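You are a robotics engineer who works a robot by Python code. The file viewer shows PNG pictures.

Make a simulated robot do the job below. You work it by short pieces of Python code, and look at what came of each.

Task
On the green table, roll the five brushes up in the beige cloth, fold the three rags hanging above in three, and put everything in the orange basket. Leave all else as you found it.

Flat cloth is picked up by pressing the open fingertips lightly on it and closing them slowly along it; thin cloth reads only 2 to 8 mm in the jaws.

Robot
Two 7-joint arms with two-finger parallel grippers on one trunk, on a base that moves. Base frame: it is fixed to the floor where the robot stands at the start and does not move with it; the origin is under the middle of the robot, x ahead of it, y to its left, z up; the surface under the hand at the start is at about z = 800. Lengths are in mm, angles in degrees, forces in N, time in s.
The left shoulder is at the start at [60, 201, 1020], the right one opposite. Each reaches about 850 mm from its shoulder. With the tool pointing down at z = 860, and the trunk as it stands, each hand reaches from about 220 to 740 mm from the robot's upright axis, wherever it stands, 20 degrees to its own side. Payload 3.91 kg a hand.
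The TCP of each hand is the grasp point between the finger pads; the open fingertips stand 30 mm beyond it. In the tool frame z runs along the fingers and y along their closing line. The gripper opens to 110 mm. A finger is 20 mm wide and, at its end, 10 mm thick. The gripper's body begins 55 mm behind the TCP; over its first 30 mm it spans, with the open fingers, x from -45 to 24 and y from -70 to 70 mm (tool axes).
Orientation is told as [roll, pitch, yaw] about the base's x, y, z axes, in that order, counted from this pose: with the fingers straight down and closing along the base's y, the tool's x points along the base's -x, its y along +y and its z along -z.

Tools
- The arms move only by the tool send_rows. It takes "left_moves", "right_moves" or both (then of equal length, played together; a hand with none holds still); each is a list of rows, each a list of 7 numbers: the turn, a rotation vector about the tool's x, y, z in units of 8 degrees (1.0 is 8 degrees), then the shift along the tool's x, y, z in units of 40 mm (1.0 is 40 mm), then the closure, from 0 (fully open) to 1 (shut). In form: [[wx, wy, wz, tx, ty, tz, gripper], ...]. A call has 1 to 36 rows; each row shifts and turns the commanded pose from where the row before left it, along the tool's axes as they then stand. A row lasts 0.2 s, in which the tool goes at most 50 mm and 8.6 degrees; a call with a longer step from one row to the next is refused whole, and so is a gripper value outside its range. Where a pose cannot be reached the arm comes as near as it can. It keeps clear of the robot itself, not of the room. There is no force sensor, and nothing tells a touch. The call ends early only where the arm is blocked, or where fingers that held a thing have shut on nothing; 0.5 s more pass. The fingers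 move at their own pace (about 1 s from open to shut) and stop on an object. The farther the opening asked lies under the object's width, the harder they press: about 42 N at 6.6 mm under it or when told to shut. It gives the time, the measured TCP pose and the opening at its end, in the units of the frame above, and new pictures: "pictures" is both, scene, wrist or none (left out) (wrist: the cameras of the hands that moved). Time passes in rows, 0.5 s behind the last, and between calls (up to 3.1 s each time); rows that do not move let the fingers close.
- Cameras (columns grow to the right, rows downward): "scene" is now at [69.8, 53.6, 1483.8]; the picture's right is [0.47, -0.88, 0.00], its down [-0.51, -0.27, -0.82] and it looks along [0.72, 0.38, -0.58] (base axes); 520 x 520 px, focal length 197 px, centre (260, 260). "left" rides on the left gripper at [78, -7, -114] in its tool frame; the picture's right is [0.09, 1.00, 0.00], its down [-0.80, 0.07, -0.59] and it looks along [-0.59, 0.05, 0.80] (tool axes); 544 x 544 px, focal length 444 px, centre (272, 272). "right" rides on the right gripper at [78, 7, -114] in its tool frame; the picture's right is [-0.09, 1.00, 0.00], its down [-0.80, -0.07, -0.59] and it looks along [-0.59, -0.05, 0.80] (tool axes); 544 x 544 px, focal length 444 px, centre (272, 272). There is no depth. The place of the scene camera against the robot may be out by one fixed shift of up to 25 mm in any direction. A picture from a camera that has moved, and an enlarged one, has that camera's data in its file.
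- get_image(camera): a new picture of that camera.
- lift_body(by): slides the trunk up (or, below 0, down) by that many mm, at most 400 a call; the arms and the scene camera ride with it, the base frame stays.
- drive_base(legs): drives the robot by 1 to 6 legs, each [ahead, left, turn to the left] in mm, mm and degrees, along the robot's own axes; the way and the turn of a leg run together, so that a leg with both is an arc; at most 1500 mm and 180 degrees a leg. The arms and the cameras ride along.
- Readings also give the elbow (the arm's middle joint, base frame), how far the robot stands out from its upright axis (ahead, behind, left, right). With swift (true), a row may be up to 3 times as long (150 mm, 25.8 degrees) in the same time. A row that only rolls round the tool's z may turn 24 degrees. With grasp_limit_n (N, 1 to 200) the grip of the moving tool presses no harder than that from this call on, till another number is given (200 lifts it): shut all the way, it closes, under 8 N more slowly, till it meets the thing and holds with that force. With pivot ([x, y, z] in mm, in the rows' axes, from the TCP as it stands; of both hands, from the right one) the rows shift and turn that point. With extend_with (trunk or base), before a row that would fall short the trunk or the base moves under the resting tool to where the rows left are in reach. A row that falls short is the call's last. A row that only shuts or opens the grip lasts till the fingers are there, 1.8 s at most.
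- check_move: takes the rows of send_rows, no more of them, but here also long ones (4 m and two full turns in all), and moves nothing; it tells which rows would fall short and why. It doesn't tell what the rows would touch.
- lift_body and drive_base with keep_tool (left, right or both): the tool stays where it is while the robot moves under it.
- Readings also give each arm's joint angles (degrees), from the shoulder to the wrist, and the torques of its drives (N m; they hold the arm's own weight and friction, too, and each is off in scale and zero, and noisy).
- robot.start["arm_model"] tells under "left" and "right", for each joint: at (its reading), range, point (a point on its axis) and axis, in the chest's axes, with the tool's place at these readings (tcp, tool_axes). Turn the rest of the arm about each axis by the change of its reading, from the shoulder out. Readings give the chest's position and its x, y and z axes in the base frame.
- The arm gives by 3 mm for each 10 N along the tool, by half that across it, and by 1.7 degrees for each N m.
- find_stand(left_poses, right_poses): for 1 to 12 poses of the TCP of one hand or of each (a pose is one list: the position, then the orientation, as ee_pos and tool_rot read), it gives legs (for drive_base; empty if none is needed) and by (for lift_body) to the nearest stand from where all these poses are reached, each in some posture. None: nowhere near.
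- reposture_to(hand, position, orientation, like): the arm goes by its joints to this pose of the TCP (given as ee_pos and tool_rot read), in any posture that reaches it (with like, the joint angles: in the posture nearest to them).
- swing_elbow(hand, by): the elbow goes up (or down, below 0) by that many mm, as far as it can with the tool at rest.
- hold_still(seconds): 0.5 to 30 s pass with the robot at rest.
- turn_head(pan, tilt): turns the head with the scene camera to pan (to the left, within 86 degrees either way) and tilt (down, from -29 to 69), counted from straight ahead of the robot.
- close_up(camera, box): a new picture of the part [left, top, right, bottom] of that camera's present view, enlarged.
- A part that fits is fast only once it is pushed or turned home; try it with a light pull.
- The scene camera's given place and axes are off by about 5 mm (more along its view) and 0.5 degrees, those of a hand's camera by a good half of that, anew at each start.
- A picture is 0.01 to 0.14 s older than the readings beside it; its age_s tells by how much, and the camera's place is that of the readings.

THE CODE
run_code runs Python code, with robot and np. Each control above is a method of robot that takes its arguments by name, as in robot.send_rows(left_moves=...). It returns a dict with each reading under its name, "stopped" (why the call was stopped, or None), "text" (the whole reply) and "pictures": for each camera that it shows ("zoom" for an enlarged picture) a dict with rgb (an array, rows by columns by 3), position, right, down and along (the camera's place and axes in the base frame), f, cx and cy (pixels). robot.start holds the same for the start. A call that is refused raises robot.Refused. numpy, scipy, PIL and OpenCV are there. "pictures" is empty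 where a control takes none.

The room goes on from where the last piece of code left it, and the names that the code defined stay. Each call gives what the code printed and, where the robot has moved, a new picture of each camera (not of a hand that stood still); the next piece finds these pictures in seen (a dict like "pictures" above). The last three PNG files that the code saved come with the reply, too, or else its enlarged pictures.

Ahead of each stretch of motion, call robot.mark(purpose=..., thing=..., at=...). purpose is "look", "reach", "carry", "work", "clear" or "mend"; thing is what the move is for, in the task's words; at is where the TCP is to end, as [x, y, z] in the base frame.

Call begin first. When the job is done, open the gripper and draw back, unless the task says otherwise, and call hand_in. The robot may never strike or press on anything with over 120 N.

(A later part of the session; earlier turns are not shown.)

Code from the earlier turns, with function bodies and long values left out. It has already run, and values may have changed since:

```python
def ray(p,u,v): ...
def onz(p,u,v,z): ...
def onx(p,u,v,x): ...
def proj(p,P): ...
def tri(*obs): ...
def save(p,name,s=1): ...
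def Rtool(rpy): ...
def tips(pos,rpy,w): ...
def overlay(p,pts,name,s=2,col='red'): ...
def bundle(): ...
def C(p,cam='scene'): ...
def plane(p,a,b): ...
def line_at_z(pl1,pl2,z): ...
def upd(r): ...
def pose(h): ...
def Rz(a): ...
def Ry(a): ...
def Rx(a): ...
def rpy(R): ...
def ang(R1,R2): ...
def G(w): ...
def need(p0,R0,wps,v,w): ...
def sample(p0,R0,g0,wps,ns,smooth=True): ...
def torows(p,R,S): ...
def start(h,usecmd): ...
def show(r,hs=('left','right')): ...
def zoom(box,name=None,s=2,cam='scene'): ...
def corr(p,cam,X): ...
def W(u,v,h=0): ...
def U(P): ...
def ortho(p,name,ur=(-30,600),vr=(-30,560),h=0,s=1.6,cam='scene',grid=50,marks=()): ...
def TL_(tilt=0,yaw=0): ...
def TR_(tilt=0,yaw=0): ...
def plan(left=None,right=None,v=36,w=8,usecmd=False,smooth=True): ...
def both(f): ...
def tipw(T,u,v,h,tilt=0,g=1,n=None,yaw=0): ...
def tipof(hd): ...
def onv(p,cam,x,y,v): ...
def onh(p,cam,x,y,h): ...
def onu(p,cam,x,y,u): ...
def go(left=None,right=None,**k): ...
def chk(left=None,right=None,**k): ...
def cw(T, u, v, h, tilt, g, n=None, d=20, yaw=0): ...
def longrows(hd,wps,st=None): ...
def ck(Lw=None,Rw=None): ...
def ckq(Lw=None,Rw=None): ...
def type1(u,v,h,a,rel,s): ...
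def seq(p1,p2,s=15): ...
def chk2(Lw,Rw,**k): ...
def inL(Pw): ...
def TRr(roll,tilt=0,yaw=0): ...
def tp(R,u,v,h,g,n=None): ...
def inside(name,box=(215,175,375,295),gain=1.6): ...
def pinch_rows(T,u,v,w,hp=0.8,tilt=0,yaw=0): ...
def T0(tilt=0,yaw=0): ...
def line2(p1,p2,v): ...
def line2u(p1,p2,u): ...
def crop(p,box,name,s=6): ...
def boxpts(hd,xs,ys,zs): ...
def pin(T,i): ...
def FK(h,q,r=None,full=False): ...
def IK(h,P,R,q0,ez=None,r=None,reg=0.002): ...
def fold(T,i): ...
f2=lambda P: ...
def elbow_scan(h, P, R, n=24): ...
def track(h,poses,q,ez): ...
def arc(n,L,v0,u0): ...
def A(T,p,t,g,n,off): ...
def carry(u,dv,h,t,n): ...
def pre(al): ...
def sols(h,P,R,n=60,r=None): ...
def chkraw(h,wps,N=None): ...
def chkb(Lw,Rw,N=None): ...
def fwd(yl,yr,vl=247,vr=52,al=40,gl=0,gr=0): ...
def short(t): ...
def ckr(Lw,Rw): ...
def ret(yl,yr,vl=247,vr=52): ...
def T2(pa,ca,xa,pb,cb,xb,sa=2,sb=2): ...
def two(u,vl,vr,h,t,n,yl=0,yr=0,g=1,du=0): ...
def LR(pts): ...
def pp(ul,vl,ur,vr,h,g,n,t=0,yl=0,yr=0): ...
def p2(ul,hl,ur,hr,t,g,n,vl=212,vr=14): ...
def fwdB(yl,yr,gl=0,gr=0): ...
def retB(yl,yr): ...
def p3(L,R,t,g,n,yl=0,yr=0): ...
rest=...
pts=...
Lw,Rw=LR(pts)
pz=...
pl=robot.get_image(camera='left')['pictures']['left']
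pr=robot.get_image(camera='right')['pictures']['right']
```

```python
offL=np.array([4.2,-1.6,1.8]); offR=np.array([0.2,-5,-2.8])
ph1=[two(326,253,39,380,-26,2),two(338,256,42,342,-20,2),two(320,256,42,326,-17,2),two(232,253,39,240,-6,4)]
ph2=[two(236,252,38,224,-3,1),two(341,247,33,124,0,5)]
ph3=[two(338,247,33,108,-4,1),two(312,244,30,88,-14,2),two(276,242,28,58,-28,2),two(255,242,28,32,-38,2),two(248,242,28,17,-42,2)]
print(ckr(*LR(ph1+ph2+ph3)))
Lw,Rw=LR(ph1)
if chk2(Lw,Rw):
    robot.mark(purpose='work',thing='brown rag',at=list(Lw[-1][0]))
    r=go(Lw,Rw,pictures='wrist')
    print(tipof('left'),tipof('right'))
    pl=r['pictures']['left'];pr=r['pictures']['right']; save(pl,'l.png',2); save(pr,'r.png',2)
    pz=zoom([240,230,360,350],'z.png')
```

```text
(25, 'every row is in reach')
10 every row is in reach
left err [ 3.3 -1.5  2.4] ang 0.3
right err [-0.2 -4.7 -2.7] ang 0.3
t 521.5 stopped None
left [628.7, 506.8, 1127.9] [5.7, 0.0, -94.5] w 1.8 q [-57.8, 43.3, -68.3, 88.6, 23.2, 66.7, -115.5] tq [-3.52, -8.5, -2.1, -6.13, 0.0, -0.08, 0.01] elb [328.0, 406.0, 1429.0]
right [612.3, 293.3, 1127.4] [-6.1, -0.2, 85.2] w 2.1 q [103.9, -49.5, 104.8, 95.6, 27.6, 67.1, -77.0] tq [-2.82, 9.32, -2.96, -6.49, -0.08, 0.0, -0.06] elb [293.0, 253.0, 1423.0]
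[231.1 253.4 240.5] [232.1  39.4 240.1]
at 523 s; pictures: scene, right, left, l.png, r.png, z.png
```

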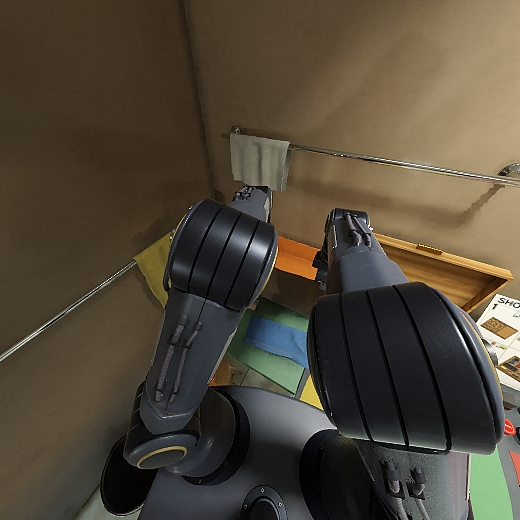

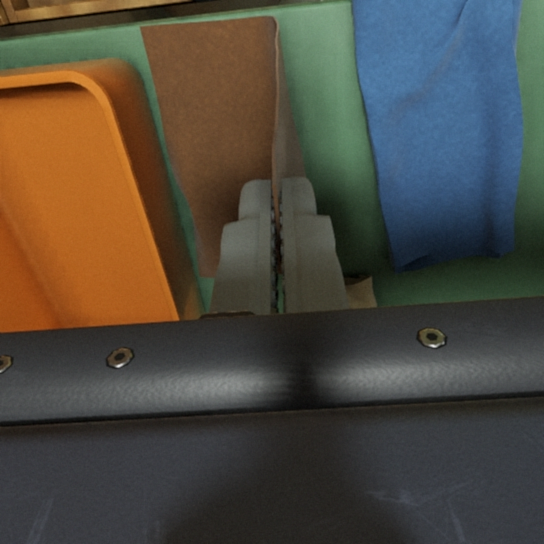

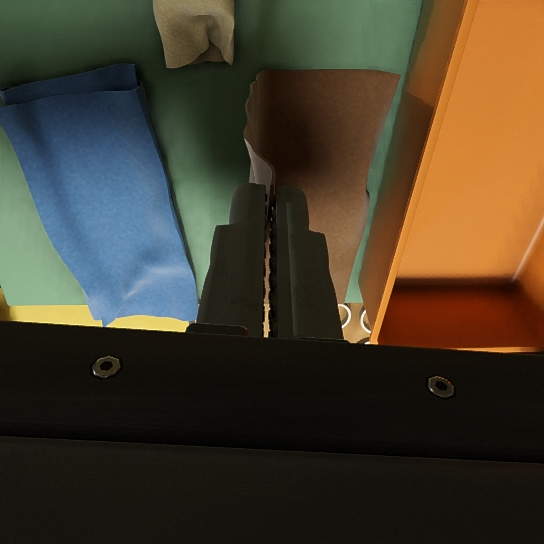

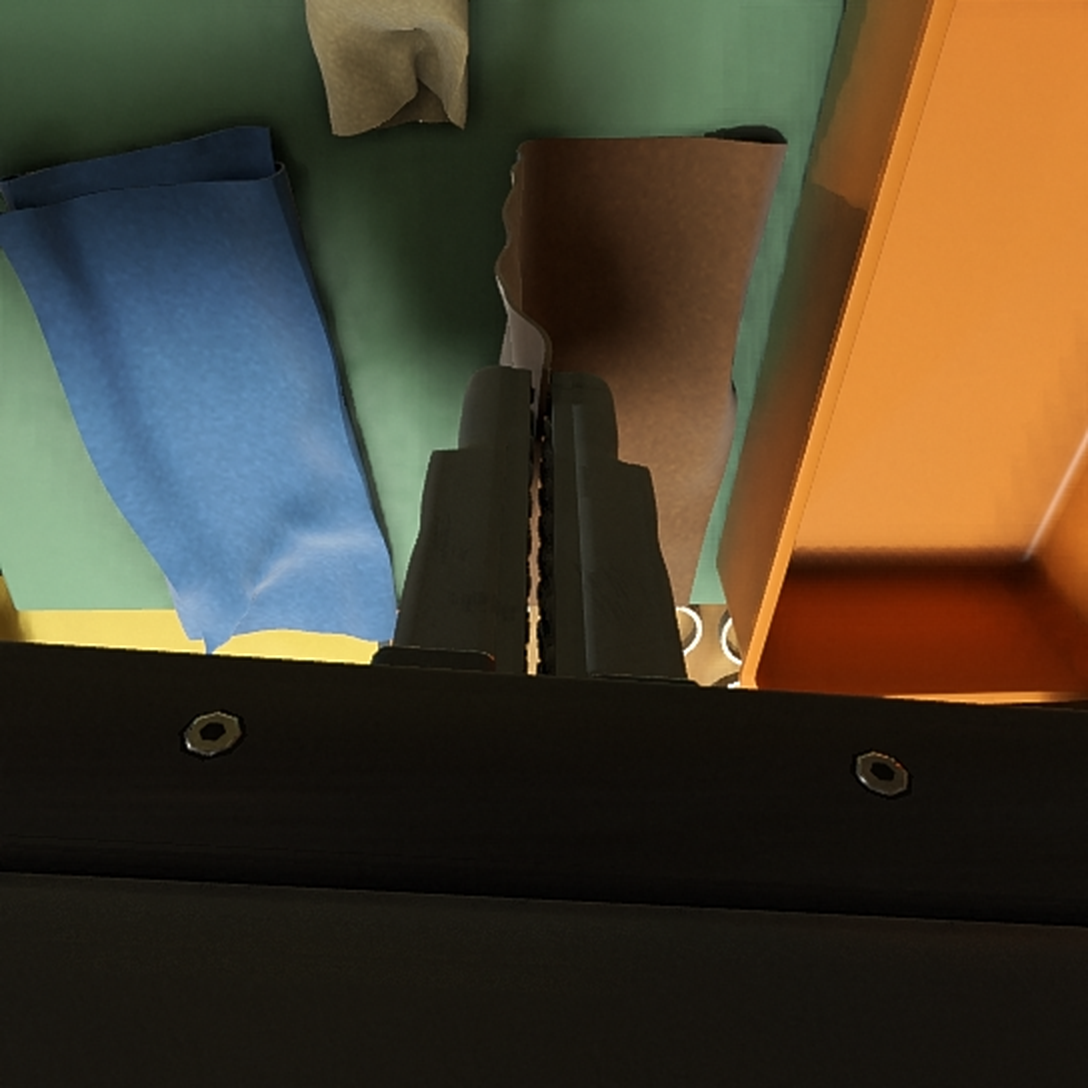

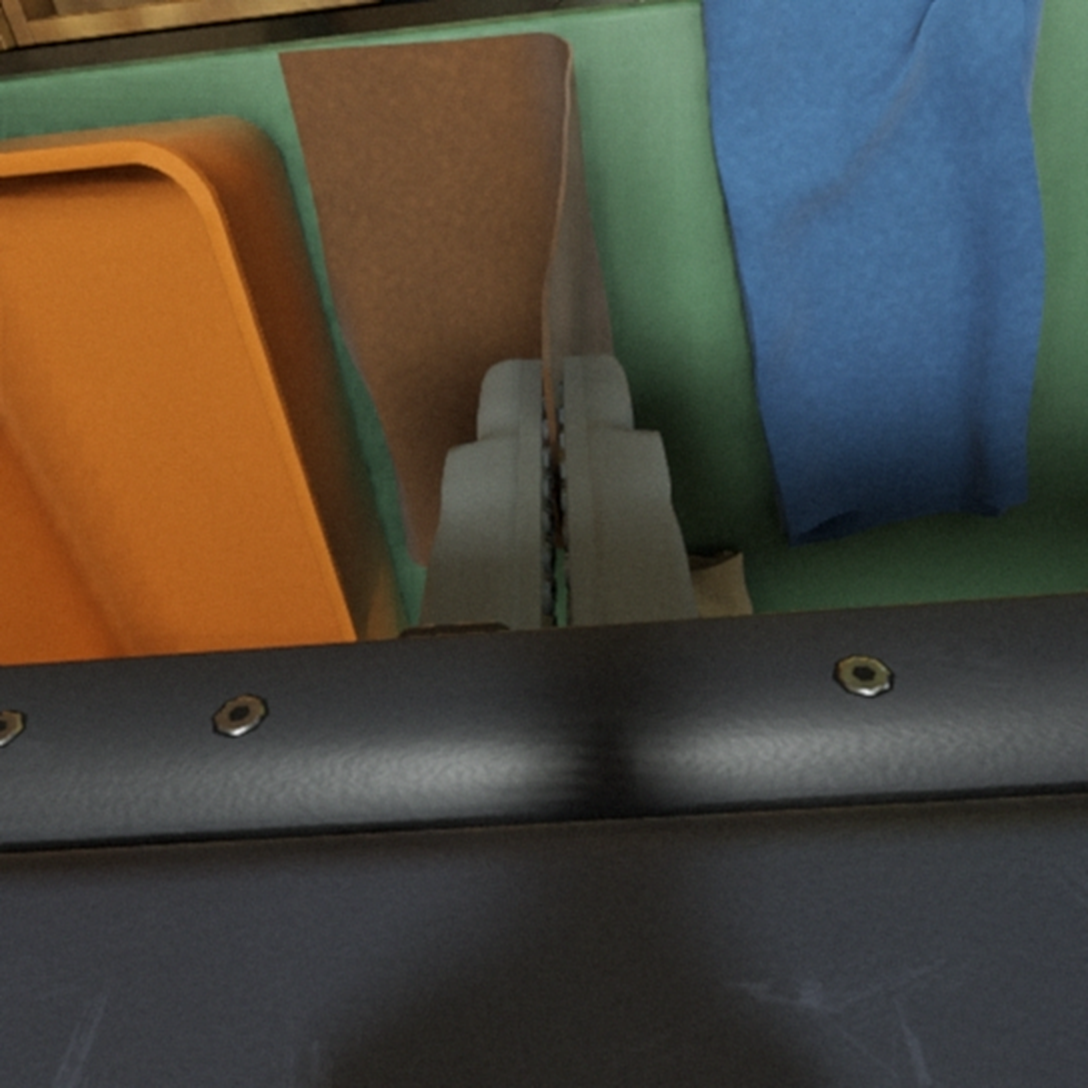

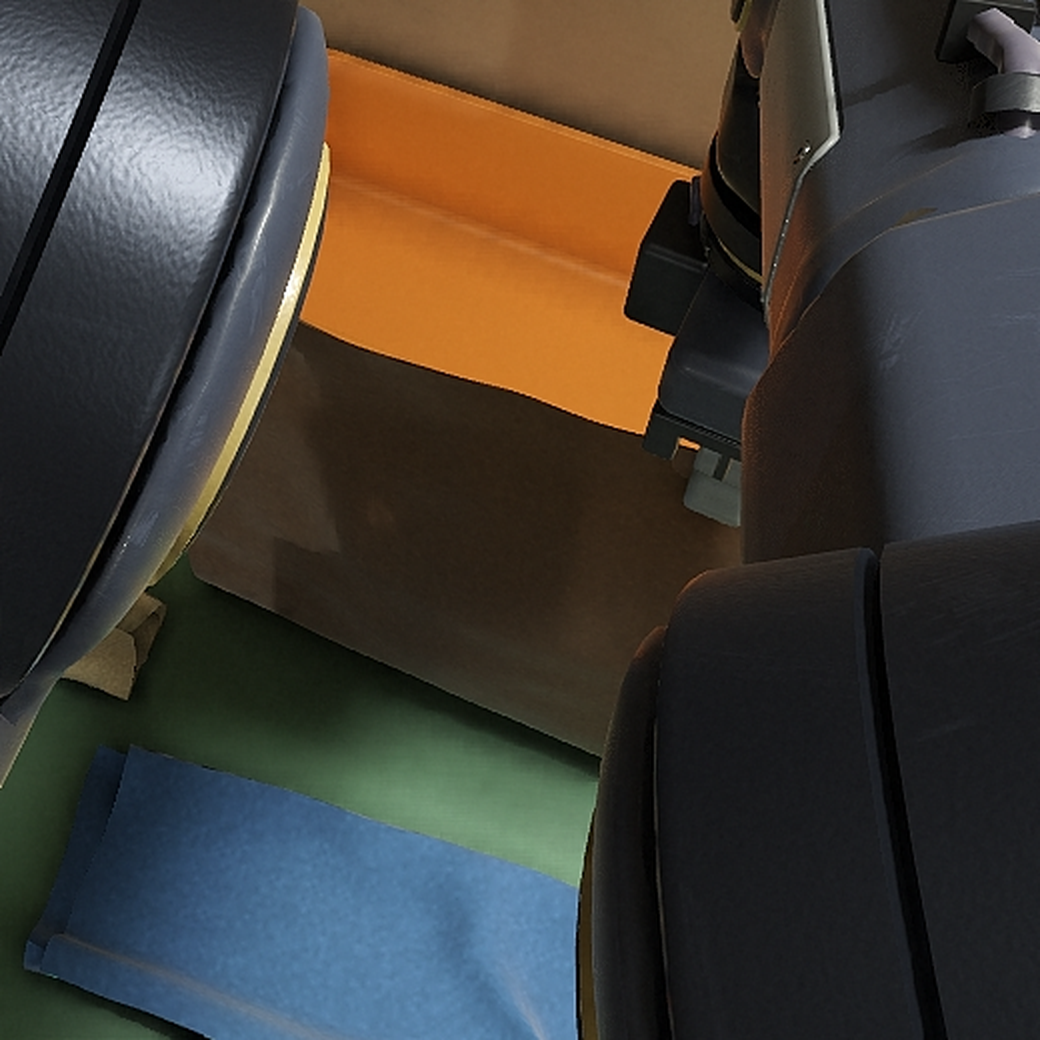

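```python
for p in [(785,143),(745,290),(735,400),(690,600),(650,139),(525,142),(517,155)]:
    print('L',p,np.round(onh(pl,'left',p[0]/2,p[1]/2,3),1))
for p in [(279,54),(320,230),(370,390),(415,562),(450,41),(560,36)]:
    print('R',p,np.round(onh(pr,'right',p[0]/2,p[1]/2,3),1))
print([np.round(onh(pz,'scene',x/2,y/2,8),1).tolist() for x,y in [(195,578),(400,672),(598,757)]])
```

```text
L (785, 143) [354.5 254.4   3. ]
L (745, 290) [352. 193.   3.]
L (735, 400) [359.7 138.6   3. ]
L (690, 600) [361.7  11.8   3. ]
L (650, 139) [298.9 252.2   3. ]
L (525, 142) [249.2 247.7   3. ]
L (517, 155) [246.4 242.7   3. ]
R (279, 54) [359.7   7.2   3. ]
R (320, 230) [360.5  75.1   3. ]
R (370, 390) [355.  152.5   3. ]
R (415, 562) [352.6 258.8   3. ]
R (450, 41) [291.6   8.4   3. ]
R (560, 36) [249.8  10.3   3. ]
[[251.7, 252.9, 8.0], [254.0, 144.3, 8.0], [258.8, 49.1, 8.0]]
at 523 s; pictures: none, as the robot has not moved
```

```python
offL=np.array([3.3,-1.5,2.4]); offR=np.array([-0.2,-4.5,-2.6])
ph2=[two(246,252,38,228,-4,1),two(352,247,33,124,-2,6)]
Lw,Rw=LR(ph2)
if chk2(Lw,Rw):
    robot.mark(purpose='work',thing='brown rag',at=list(Lw[-1][0]))
    r=go(Lw,Rw,pictures='wrist')
    print(tipof('left'),tipof('right'))
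    pl=r['pictures']['left'];pr=r['pictures']['right']; save(pl,'l.png',2); save(pr,'r.png',2)
    pz=zoom([240,230,360,350],'z.png')
```

```text
7 every row is in reach
left err [ 2.  -1.2  0.9] ang 0.4
right err [-0.4 -4.  -3.1] ang 0.7
t 525.6 stopped None
left [749.5, 491.1, 1010.0] [1.7, 0.0, -94.4] w 1.8 q [-31.6, 62.4, -43.0, 61.2, 19.1, 66.6, -105.5] tq [-5.42, -15.92, -1.74, -6.54, -0.02, 0.02, -0.01] elb [456.0, 436.0, 1331.0]
right [733.6, 277.7, 1011.0] [-2.0, -0.7, 85.4] w 2.1 q [129.1, -76.1, 99.8, 77.6, 56.4, 73.7, -96.3] tq [-4.83, 15.61, -4.96, -4.49, -0.09, -0.08, 0.01] elb [426.0, 331.0, 1294.0]
[350.7 247.5 122.5] [352.1  33.8 123.5]
at 526 s; pictures: scene, right, left, l.png, r.png, z.png
```

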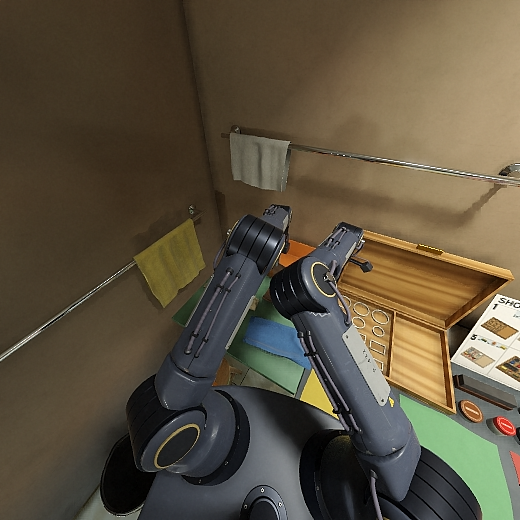

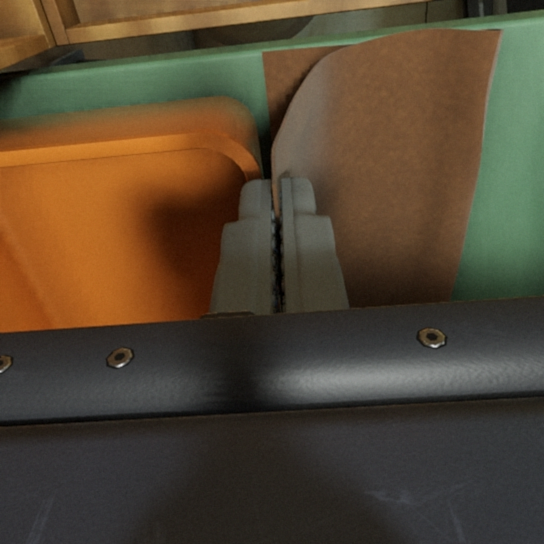

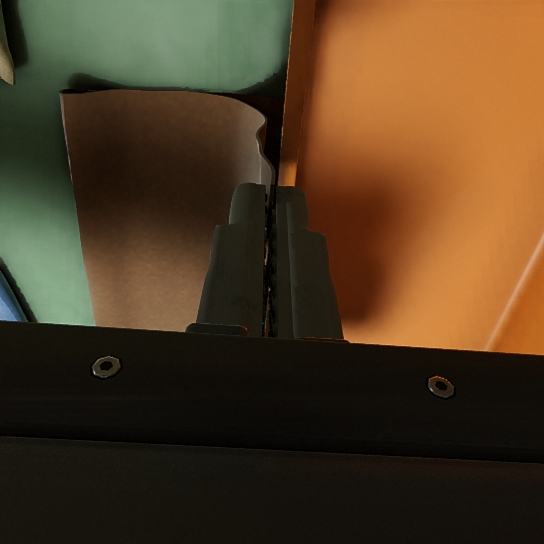

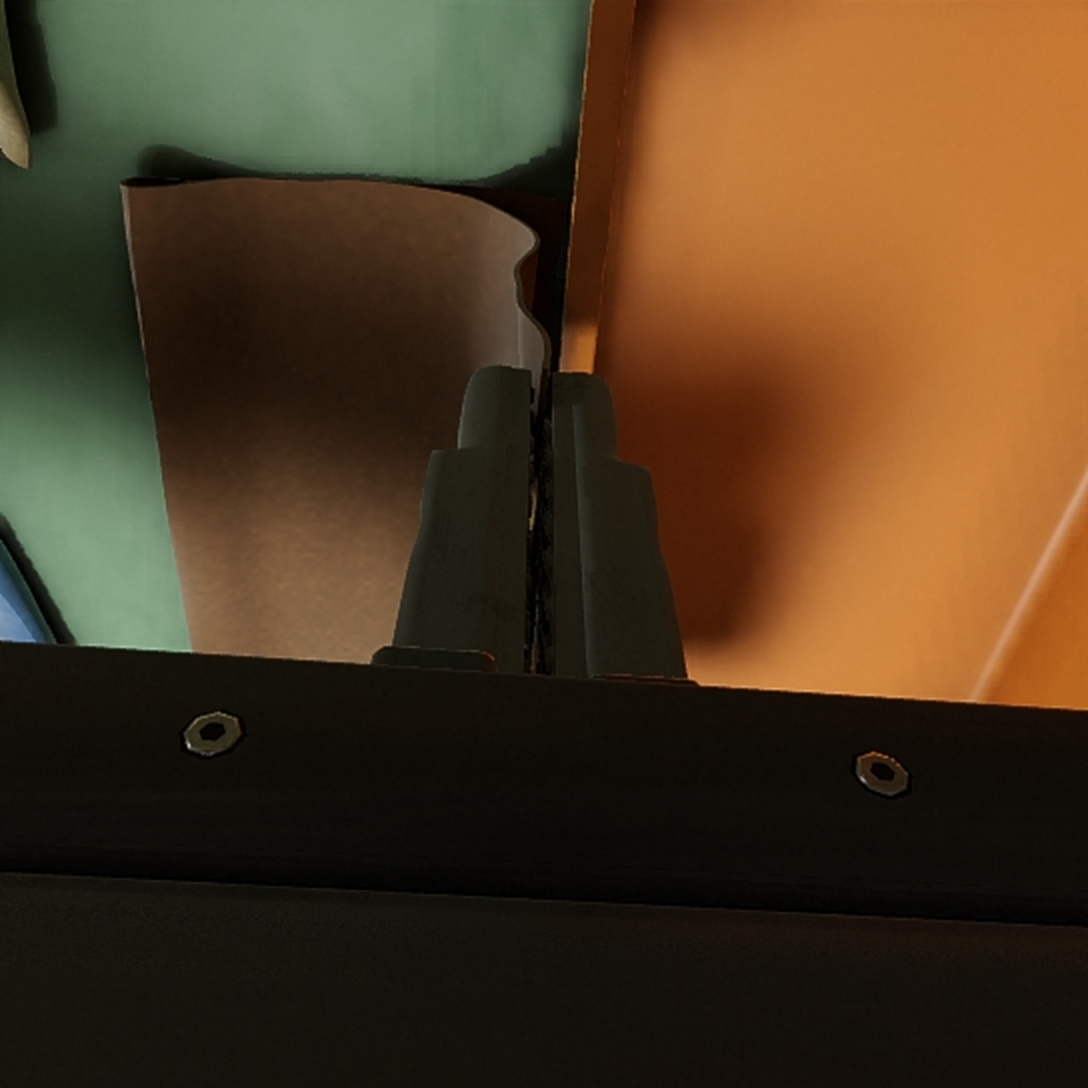

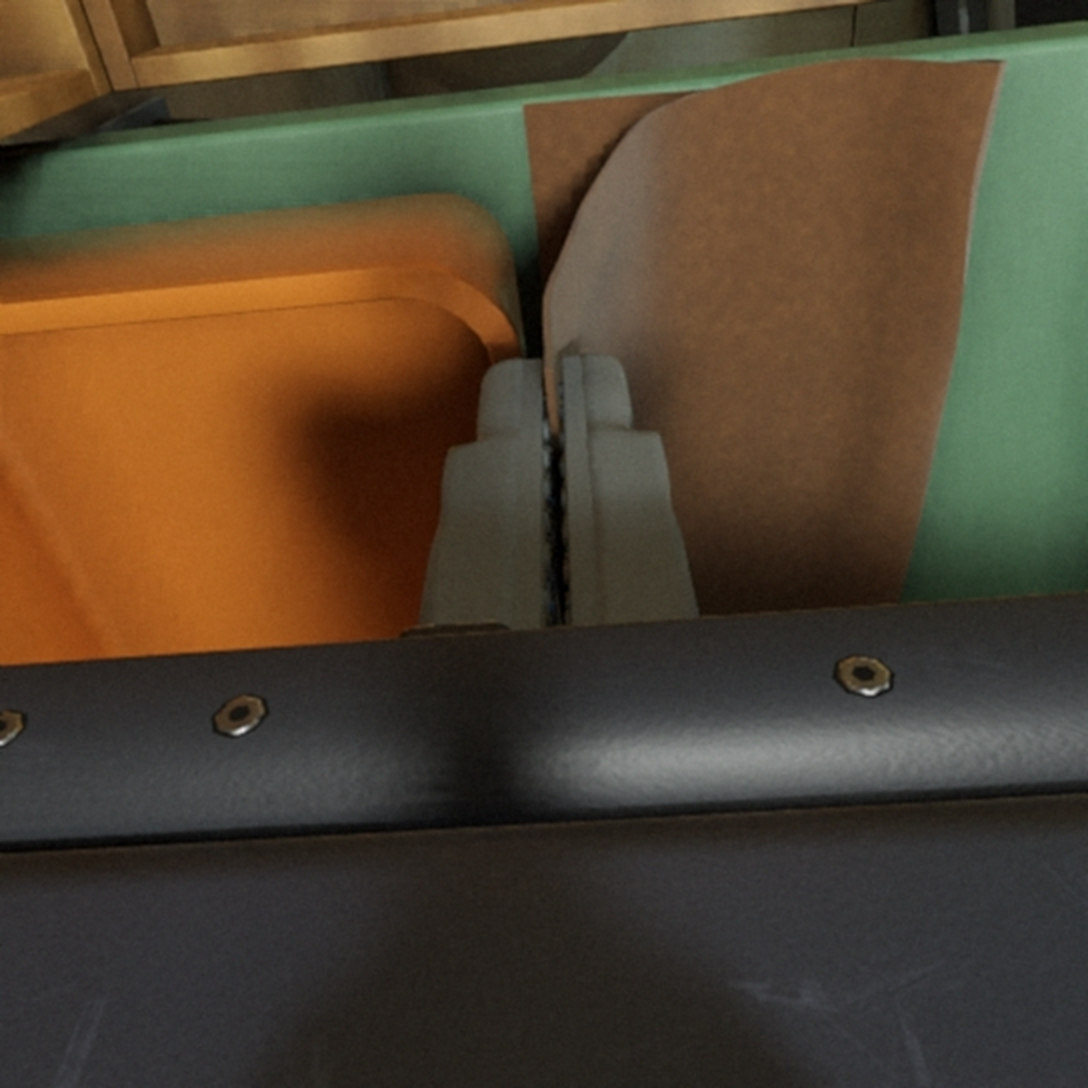

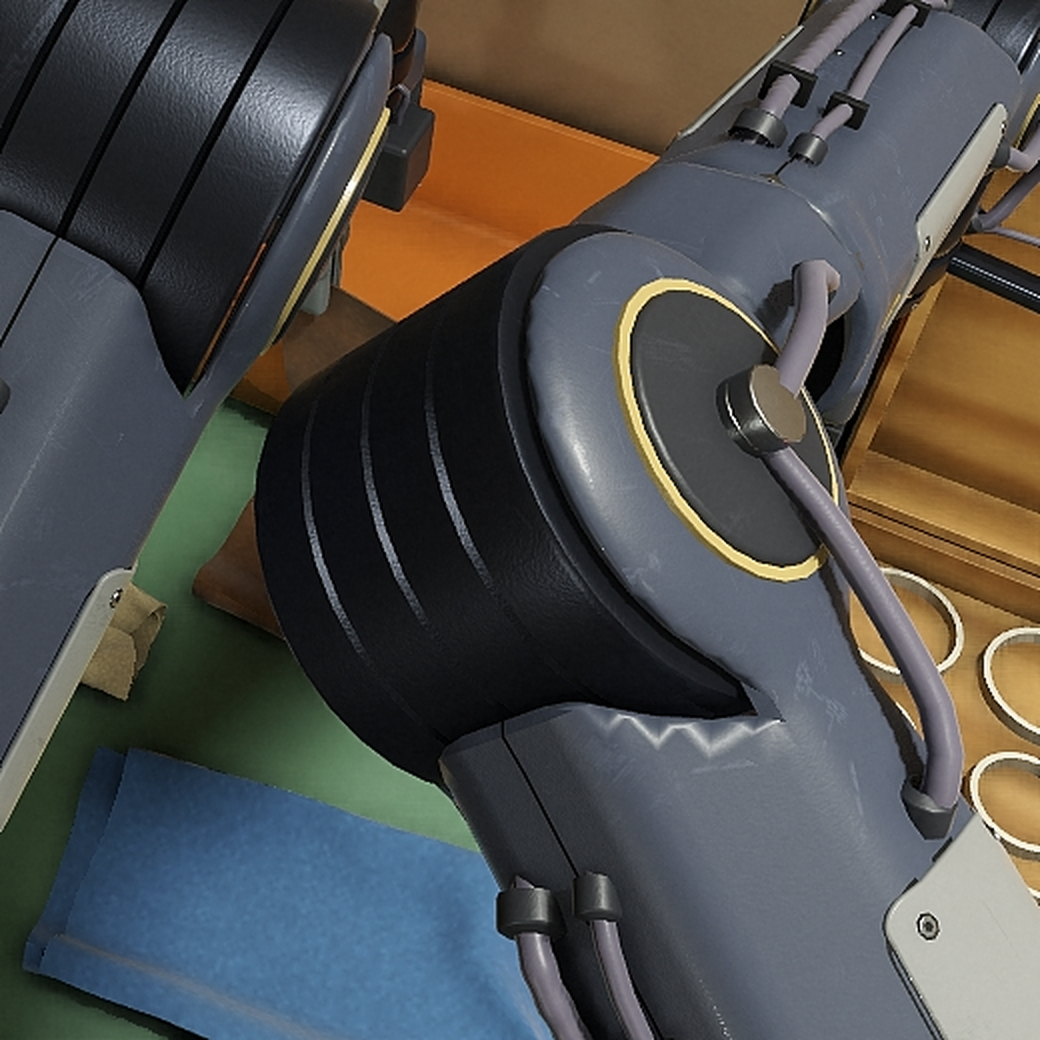

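```python
for p in [(122,184),(150,400),(190,648),(330,180)]:
    print('L',p,np.round(onh(pl,'left',p[0]/2,p[1]/2,6),1))
for p in [(1002,62),(965,300),(903,600),(860,60),(524,105)]:
    print('R',p,np.round(onh(pr,'right',p[0]/2,p[1]/2,6),1))
ph3=[two(349,246,32,108,-6,1),two(323,243,29,88,-16,2),two(289,241,27,58,-30,2),two(268,240,26,32,-38,2),two(260,240,26,18,-42,2)]
rel=[two(259,240,26,21,-42,1,g=G(13)),two(258,240,26,22,-42,2,g=G(13)),two(228,240,26,32,-34,2,g=G(14)),two(215,250,40,90,-25,2,g=G(24))]
print(ckr(*LR(ph3+rel)))
```

```text
L (122, 184) [241.4 248.4   6. ]
L (150, 400) [237.9 183.1   6. ]
L (190, 648) [235.   76.6   6. ]
L (330, 180) [297.  254.2   6. ]
R (1002, 62) [237.7   6.9   6. ]
R (965, 300) [235.   70.6   6. ]
R (903, 600) [235.6 189.1   6. ]
R (860, 60) [273.6   3.3   6. ]
R (524, 105) [360.7   6.3   6. ]
(16, 'right hand : row 9, 16 (row 9: joint 2, 7 at its end ; short by 4.0 mm and 1.0 deg')
at 526 s; pictures: scene
```

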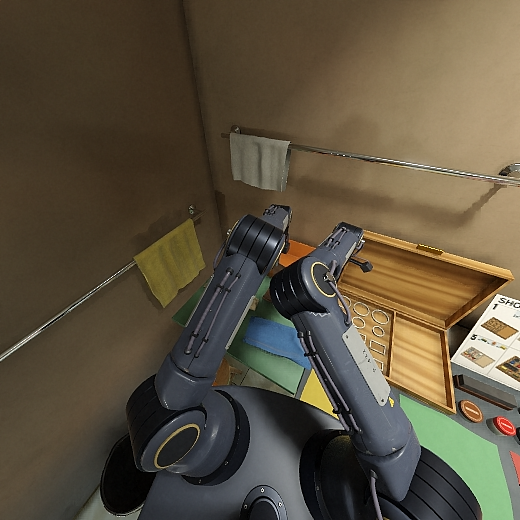

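```python
def fin(tf,yr=0):
    ph3=[two(347,246,32,108,-5,1),two(320,243,29,88,tf*0.35,2,0,yr*.3),two(286,241,27,58,tf*0.7,2,0,yr*.6),two(264,240,26,32,tf*0.9,2,0,yr),two(256,240,26,17,tf,2,0,yr)]
    rel=[two(255,240,26,19,tf,1,0,yr,g=G(13)),two(254,240,26,20,tf,2,0,yr,g=G(13)),two(226,240,26,28,tf*0.7,2,0,yr,g=G(14)),two(225,250,40,90,-10,2,g=G(24))]
    return ph3,rel
for tf in (-38,-32,-26,-20):
    for yr in (0,10,-10):
        a,b=fin(tf,yr); print(tf,yr,ckr(*LR(a+b)))
```

```text
-38 0 (16, 'right hand : row 15, 16 (row 15: joint 3, 7 at its end ; short by 14.0 mm and 5.0 ')
-38 10 (17, 'right hand : row 9 (row 9: joint 2, 7 at its end ; short by 3.0 mm and 1.0 degrees')
-38 -10 (17, 'every row is in reach')
-32 0 (16, 'every row is in reach')
-32 10 (16, 'every row is in reach')
-32 -10 (16, 'every row is in reach')
-26 0 (16, 'every row is in reach')
-26 10 (16, 'every row is in reach')
-26 -10 (16, 'every row is in reach')
-20 0 (16, 'every row is in reach')
-20 10 (16, 'every row is in reach')
-20 -10 (16, 'every row is in reach')
at 526 s; pictures: scene
```

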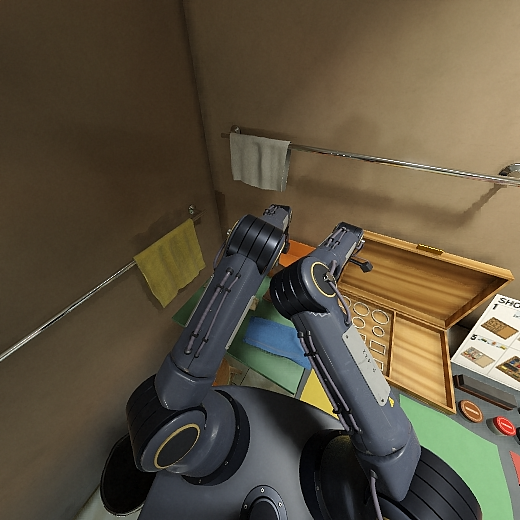

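```python
a,b=fin(-30); Lw,Rw=LR(a)
if chk2(Lw,Rw):
    robot.mark(purpose='work',thing='brown rag',at=list(Lw[-1][0]))
    r=go(Lw,Rw,pictures='wrist')
    print(tipof('left'),tipof('right'))
    pl=r['pictures']['left'];pr=r['pictures']['right']; save(pl,'l.png',2); save(pr,'r.png',2)
```

```text
9 every row is in reach
left err [ 1.6 -1.3  2.3] ang 0.5
right err [-0.1 -3.2 -2. ] ang 0.4
t 528.6 stopped None
left [638.9, 492.9, 900.4] [29.7, 0.3, -94.4] w 1.8 q [-18.5, 48.4, -17.4, 114.5, 14.8, -9.1, -115.5] tq [-4.33, -10.85, 0.53, -2.69, -0.02, -0.17, -0.02] elb [423.0, 527.0, 1369.0]
right [623.8, 280.4, 901.1] [-30.0, -0.3, 85.6] w 1.8 q [111.0, -75.4, 123.8, 118.9, 107.9, 14.7, -139.9] tq [-3.03, 11.95, -2.65, -1.39, -0.05, -0.08, 0.02] elb [330.0, 360.0, 1315.0]
[254.3 240.6  16.8] [256.4  27.5  17.6]
at 529 s; pictures: scene, right, left, l.png, r.png
```

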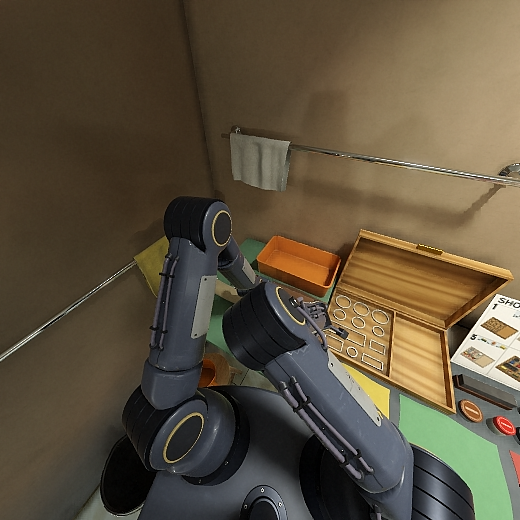

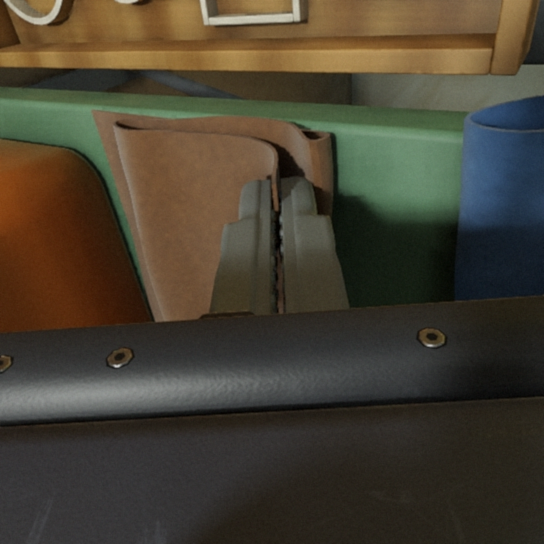

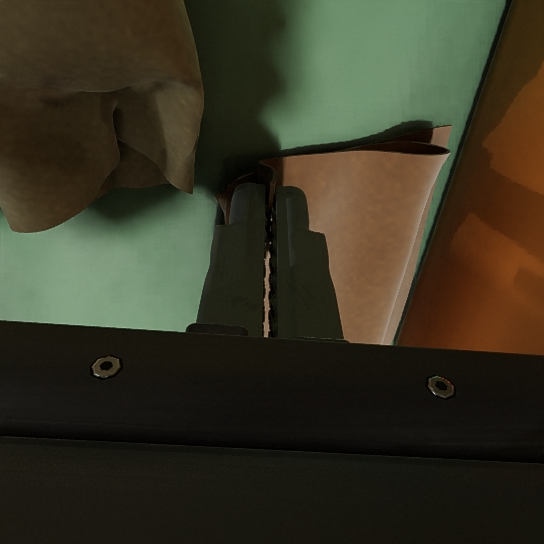

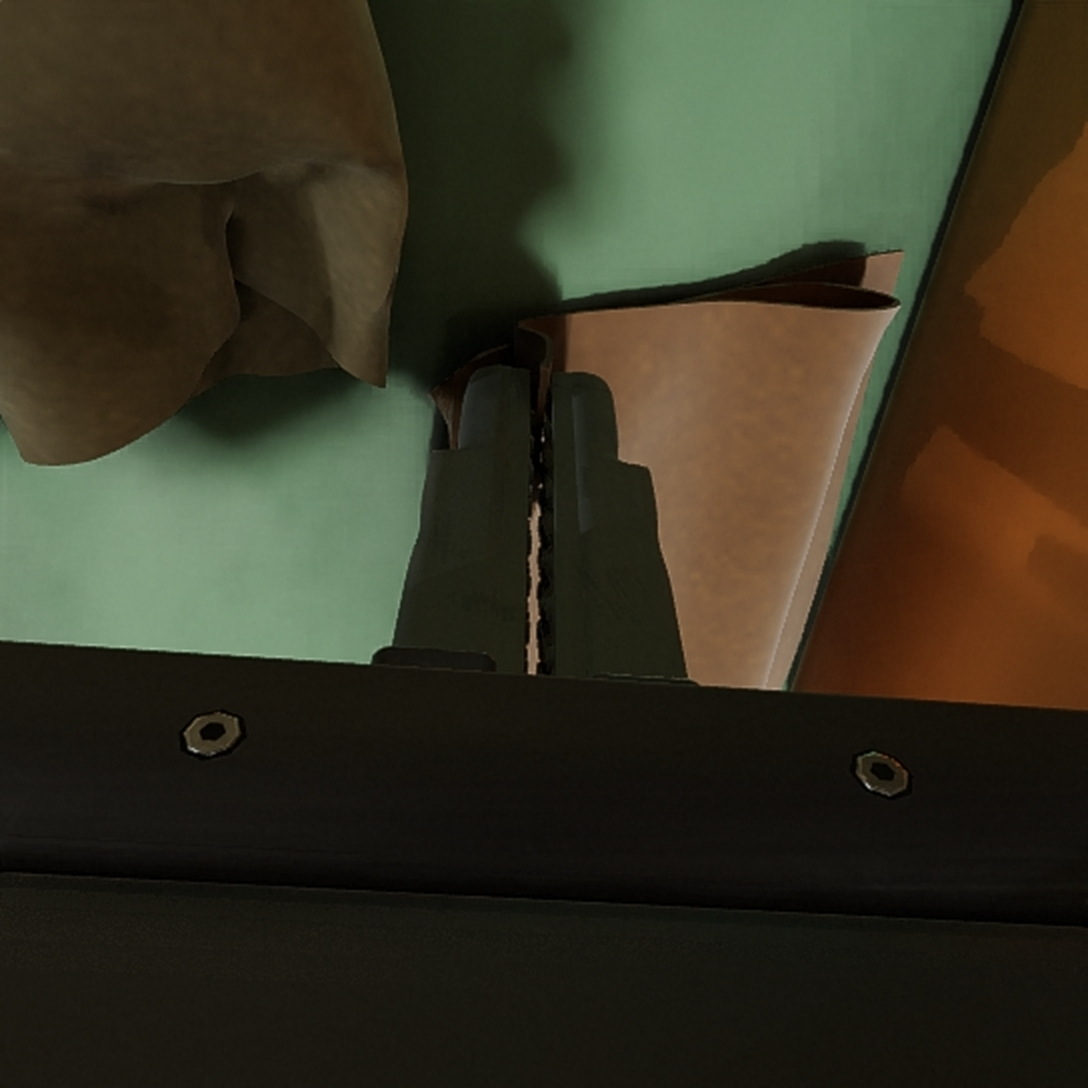

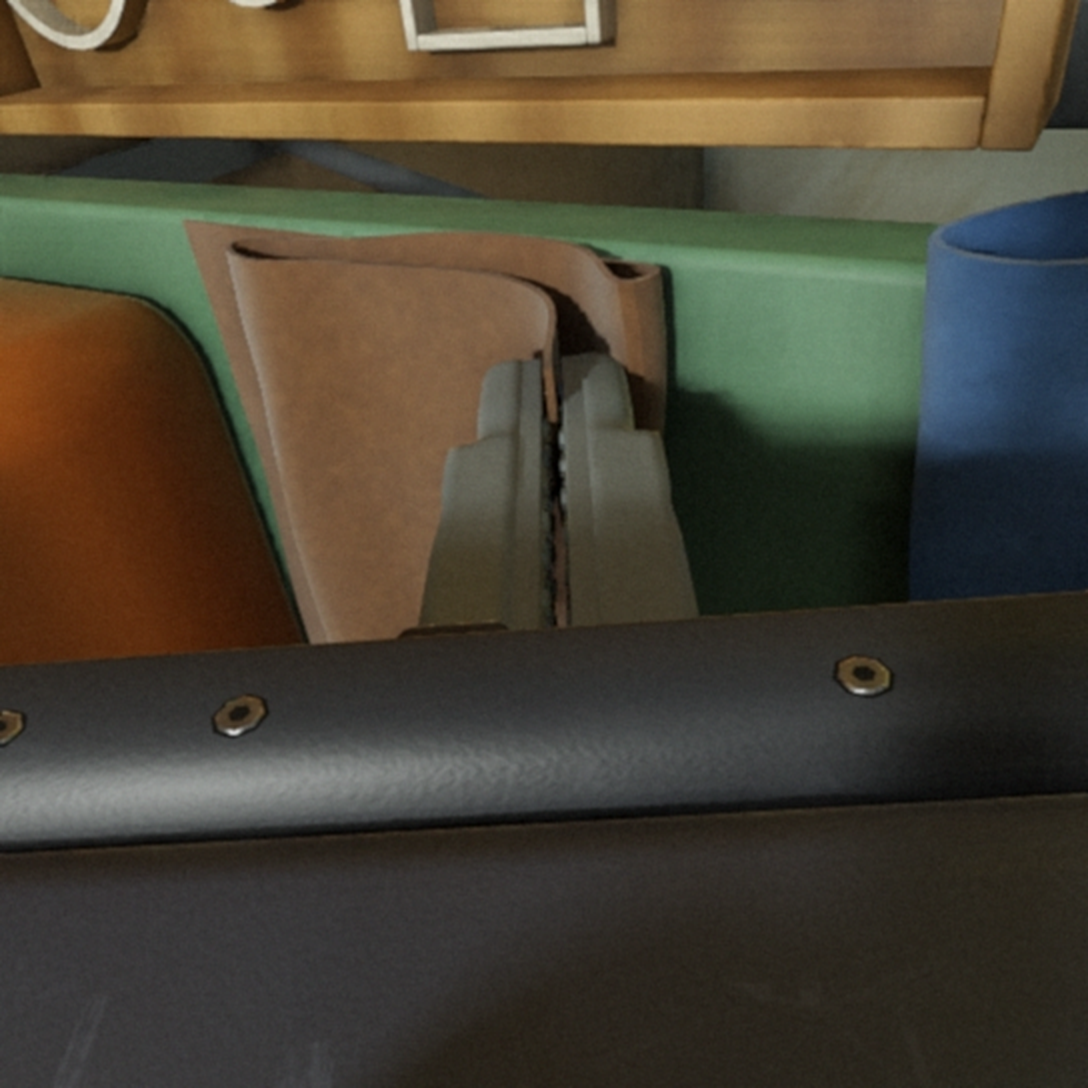

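```python
offL=np.array([1.8,-1.3,2.3]); offR=np.array([-0.1,-3.2,-2.0])
b=[two(254,240,27,19,-30,1,g=G(13)),two(253,240,27,20,-30,2,g=G(13)),two(226,238,27,30,-21,2,g=G(14)),two(240,250,42,110,-12,3,g=G(30))]
Lw,Rw=LR(b)
if chk2(Lw,Rw):
    robot.mark(purpose='clear',thing='brown rag',at=list(Lw[-1][0]))
    r=go(Lw,Rw,pictures='wrist')
    print(tipof('left'),tipof('right'))
    pl=r['pictures']['left'];pr=r['pictures']['right']; save(pl,'l.png',2); save(pr,'r.png',2)
```

```text
8 every row is in reach
left err [ 2.2 -0.5  1.8] ang 0.6
right err [-0.6 -3.4 -3.1] ang 0.2
t 531.3 stopped None
left [634.6, 503.9, 996.3] [11.4, -0.2, -94.5] w 29.9 q [-38.1, 41.9, -39.4, 101.8, 12.1, 34.9, -107.7] tq [-4.33, -10.85, -0.76, -4.96, 0.04, -0.32, -0.03] elb [371.0, 470.0, 1415.0]
right [617.1, 295.4, 995.7] [-11.8, -0.1, 85.5] w 30.4 q [106.6, -67.8, 107.1, 108.0, 53.5, 48.0, -94.5] tq [-3.14, 11.18, -4.39, -4.24, 0.07, -0.34, -0.03] elb [306.0, 336.0, 1354.0]
[240.2 250.9 109.4] [239.6  41.8 108.8]
at 531 s; pictures: scene, right, left, l.png, r.png
```

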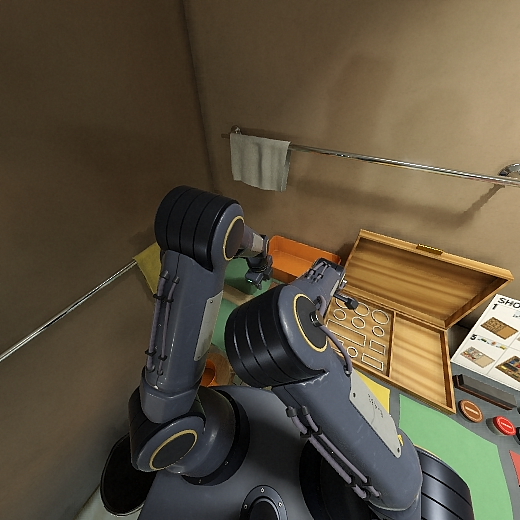

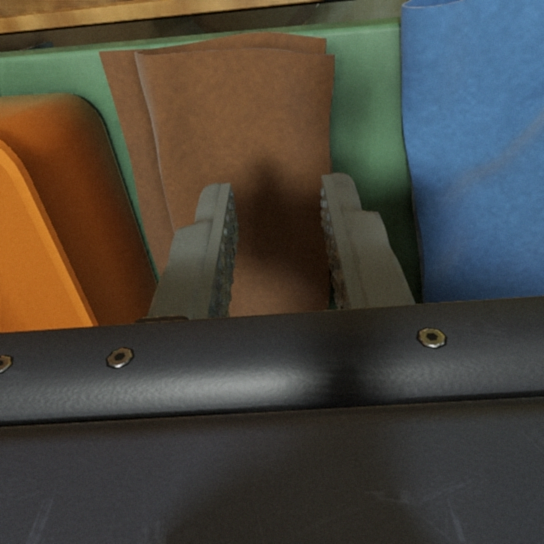

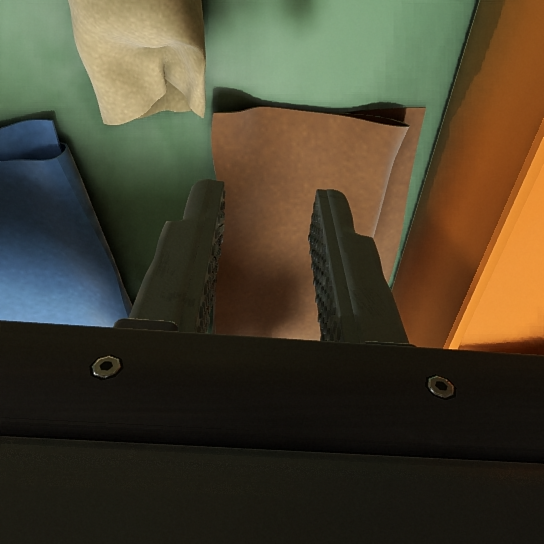

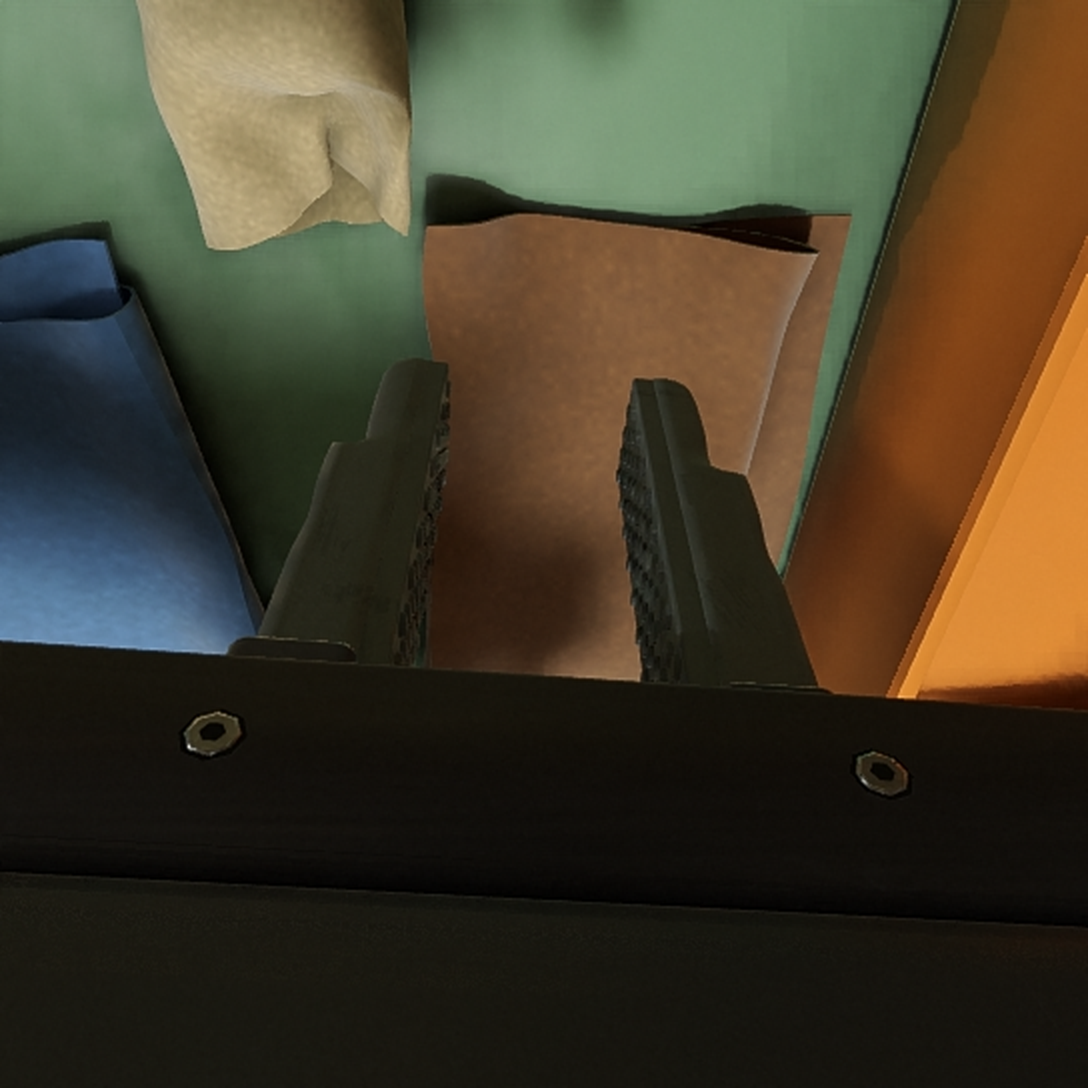

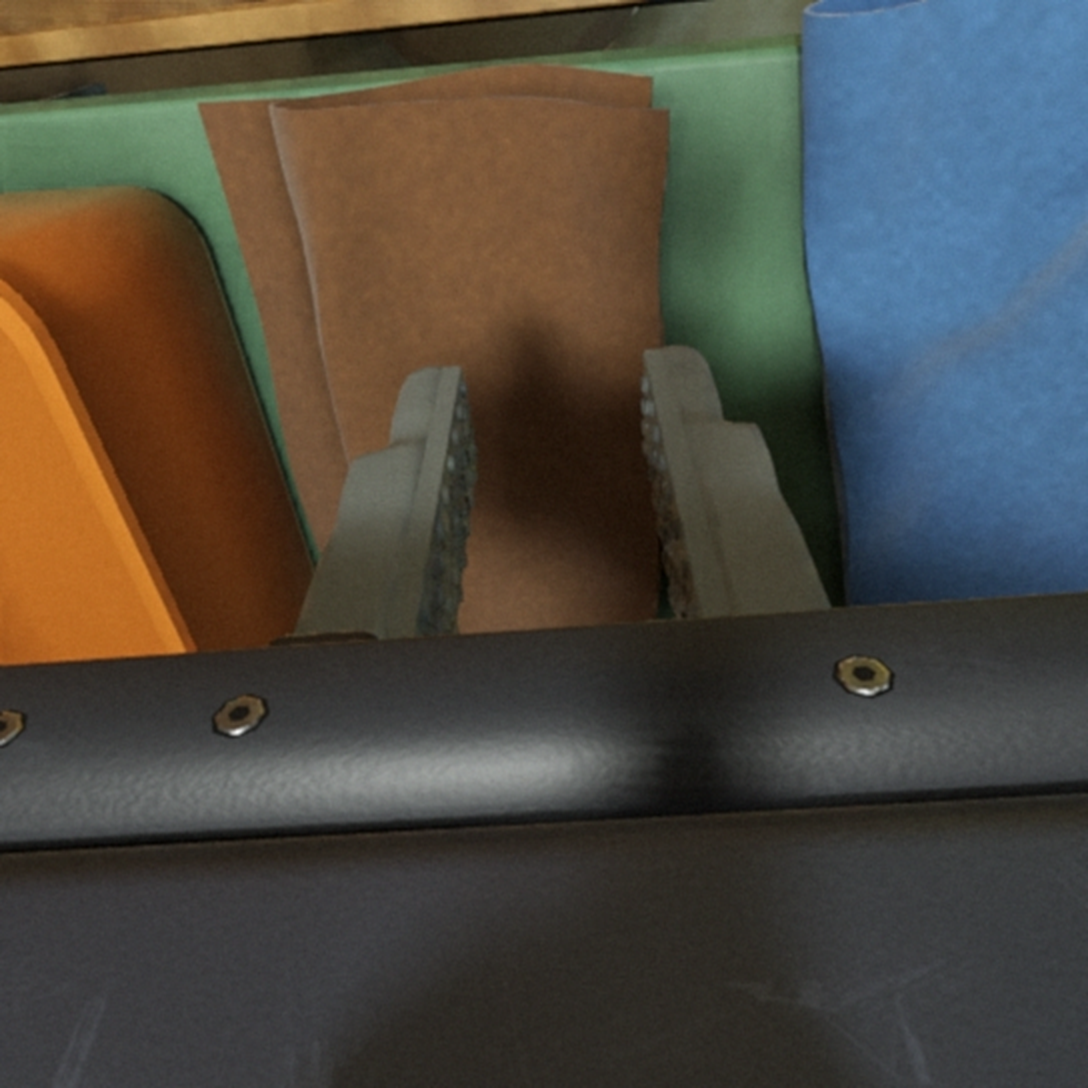

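```python
print([np.round(onh(pl,'left',x/2,y/2,h),1).tolist() for x,y,h in [(426,228,10),(550,213,6),(818,252,10),(851,214,2)]])
print([np.round(onh(pr,'right',x/2,y/2,h),1).tolist() for x,y,h in [(668,110,10),(652,78,6),(490,97,6),(520,65,4),(271,106,10),(199,104,2)]])
offL=np.array([3.5,-1.8,0.5]); offR=np.array([0,-4.5,-2.5])
def fwdG(yl,yr,gl,gr,al=40):
    return [two(330,380,180,220,-50,None,yl,yr,G(40)),two(415,480,285,290,-95,None,yl,yr,G(40)),two(455,512,315,325,-90-al,None,gl,gr,G(40)),two(490,515,323,381,-90-al,None,gl,gr,G(40))]
for yl,yr,gl,gr,al in [(10,35,5,30,35),(20,45,10,35,35),(0,45,0,30,40),(15,40,10,25,30)]:
    print(yl,yr,gl,gr,al,ckr(*LR(fwdG(yl,yr,gl,gr,al))))
p=fwdG(10,35,5,30,35)[3]
print(sols('right',p[1][0],p[1][1],30)); print(sols('left',p[0][0],p[0][1],15))
```

```text
[[230.3, 253.0, 10.0], [263.5, 256.6, 6.0], [342.2, 249.3, 10.0], [353.9, 257.9, 2.0]]
[[228.6, 13.3, 10.0], [232.8, 6.7, 6.0], [274.1, 8.7, 6.0], [265.9, 2.2, 4.0], [333.0, 6.9, 10.0], [358.8, 6.6, 2.0]]
10 35 5 30 35 (19, 'right hand : row 17, 18, 19 (row 17: joint 1, 2 at its end ; short by 15.0 mm and ')
20 45 10 35 35 (20, 'right hand : row 10, 11, 12, 13, 14, 15, 16, 17, 18 (row 10: joint 2, 7 at its end (1 is at the shoulder')
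0 45 0 30 40 (21, 'right hand : row 10, 11, 12, 13, 14, 15, 16, 17, 18, 19 (row 10: joint 2, 7 at its end (1 is at the shou')
15 40 10 25 30 (19, 'right hand : row 10, 11, 12, 13, 14, 15, 16, 17 (row 10: joint 2, 7 at its end ; s')
[([-49, 99, -80, 43, 62, -47, -82], [44, 106, 309], 18), ([-49, 99, -80, 43, 62, -46, -82], [44, 106, 309], 18), ([-39, 85, -34, 43, 26, -59, -99], [99, 55, 375], 33), ([-35, 82, -19, 43, 15, -61, -105], [121, 34, 380], 35), ([-13, 87, 44, 43, -31, -58, -132], [197, -46, 315], 30), ([-10, 91, 56, 43, -40, -55, -137], [203, -54, 291], 27), ([-10, 92, 59, 43, -43, -54, -138], [204, -55, 284], 26), ([-7, 108, 103, 43, -79, -39, -150], [186, -43, 190], 10), ([-7, 109, 106, 43, -81, -38, -150], [184, -40, 185], 9), ([-43, 117, -133, 43, -69, 26, 100], [45, 99, 200], 1), ([-47, 111, -114, 43, -89, 33, 103], [36, 110, 237], 6), ([-47, 94, -66, 43, -130, 51, 94], [57, 95, 337], 24), ([-41, 86, -39, 43, -150, 58, 84], [91, 63, 371], 14), ([-9, 93, 63, 43, 134, 53, 41], [205, -56, 275], 25), ([-9, 113, 118, 43, 88, 33, 29], [171, -28, 167], 5)]
[([-7, 81, -76, 50, 18, -69, -40], [116, 261, 338], 37), ([-6, 79, -72, 50, 15, -70, -42], [114, 266, 346], 38), ([18, 63, 6, 50, -41, -63, -75], [31, 404, 383], 47), ([33, 69, 44, 50, -67, -50, -86], [-3, 456, 327], 47), ([-7, 80, -74, 50, -164, 70, 139], [115, 264, 342], 0), ([6, 65, -25, 50, 159, 69, 116], [65, 350, 395], 4), ([33, 104, 135, 50, -14, 20, 137], [21, 399, 135], 12), ([29, 107, 147, 50, -38, 22, 151], [35, 375, 126], 0)]
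at 531 s; pictures: scene
```

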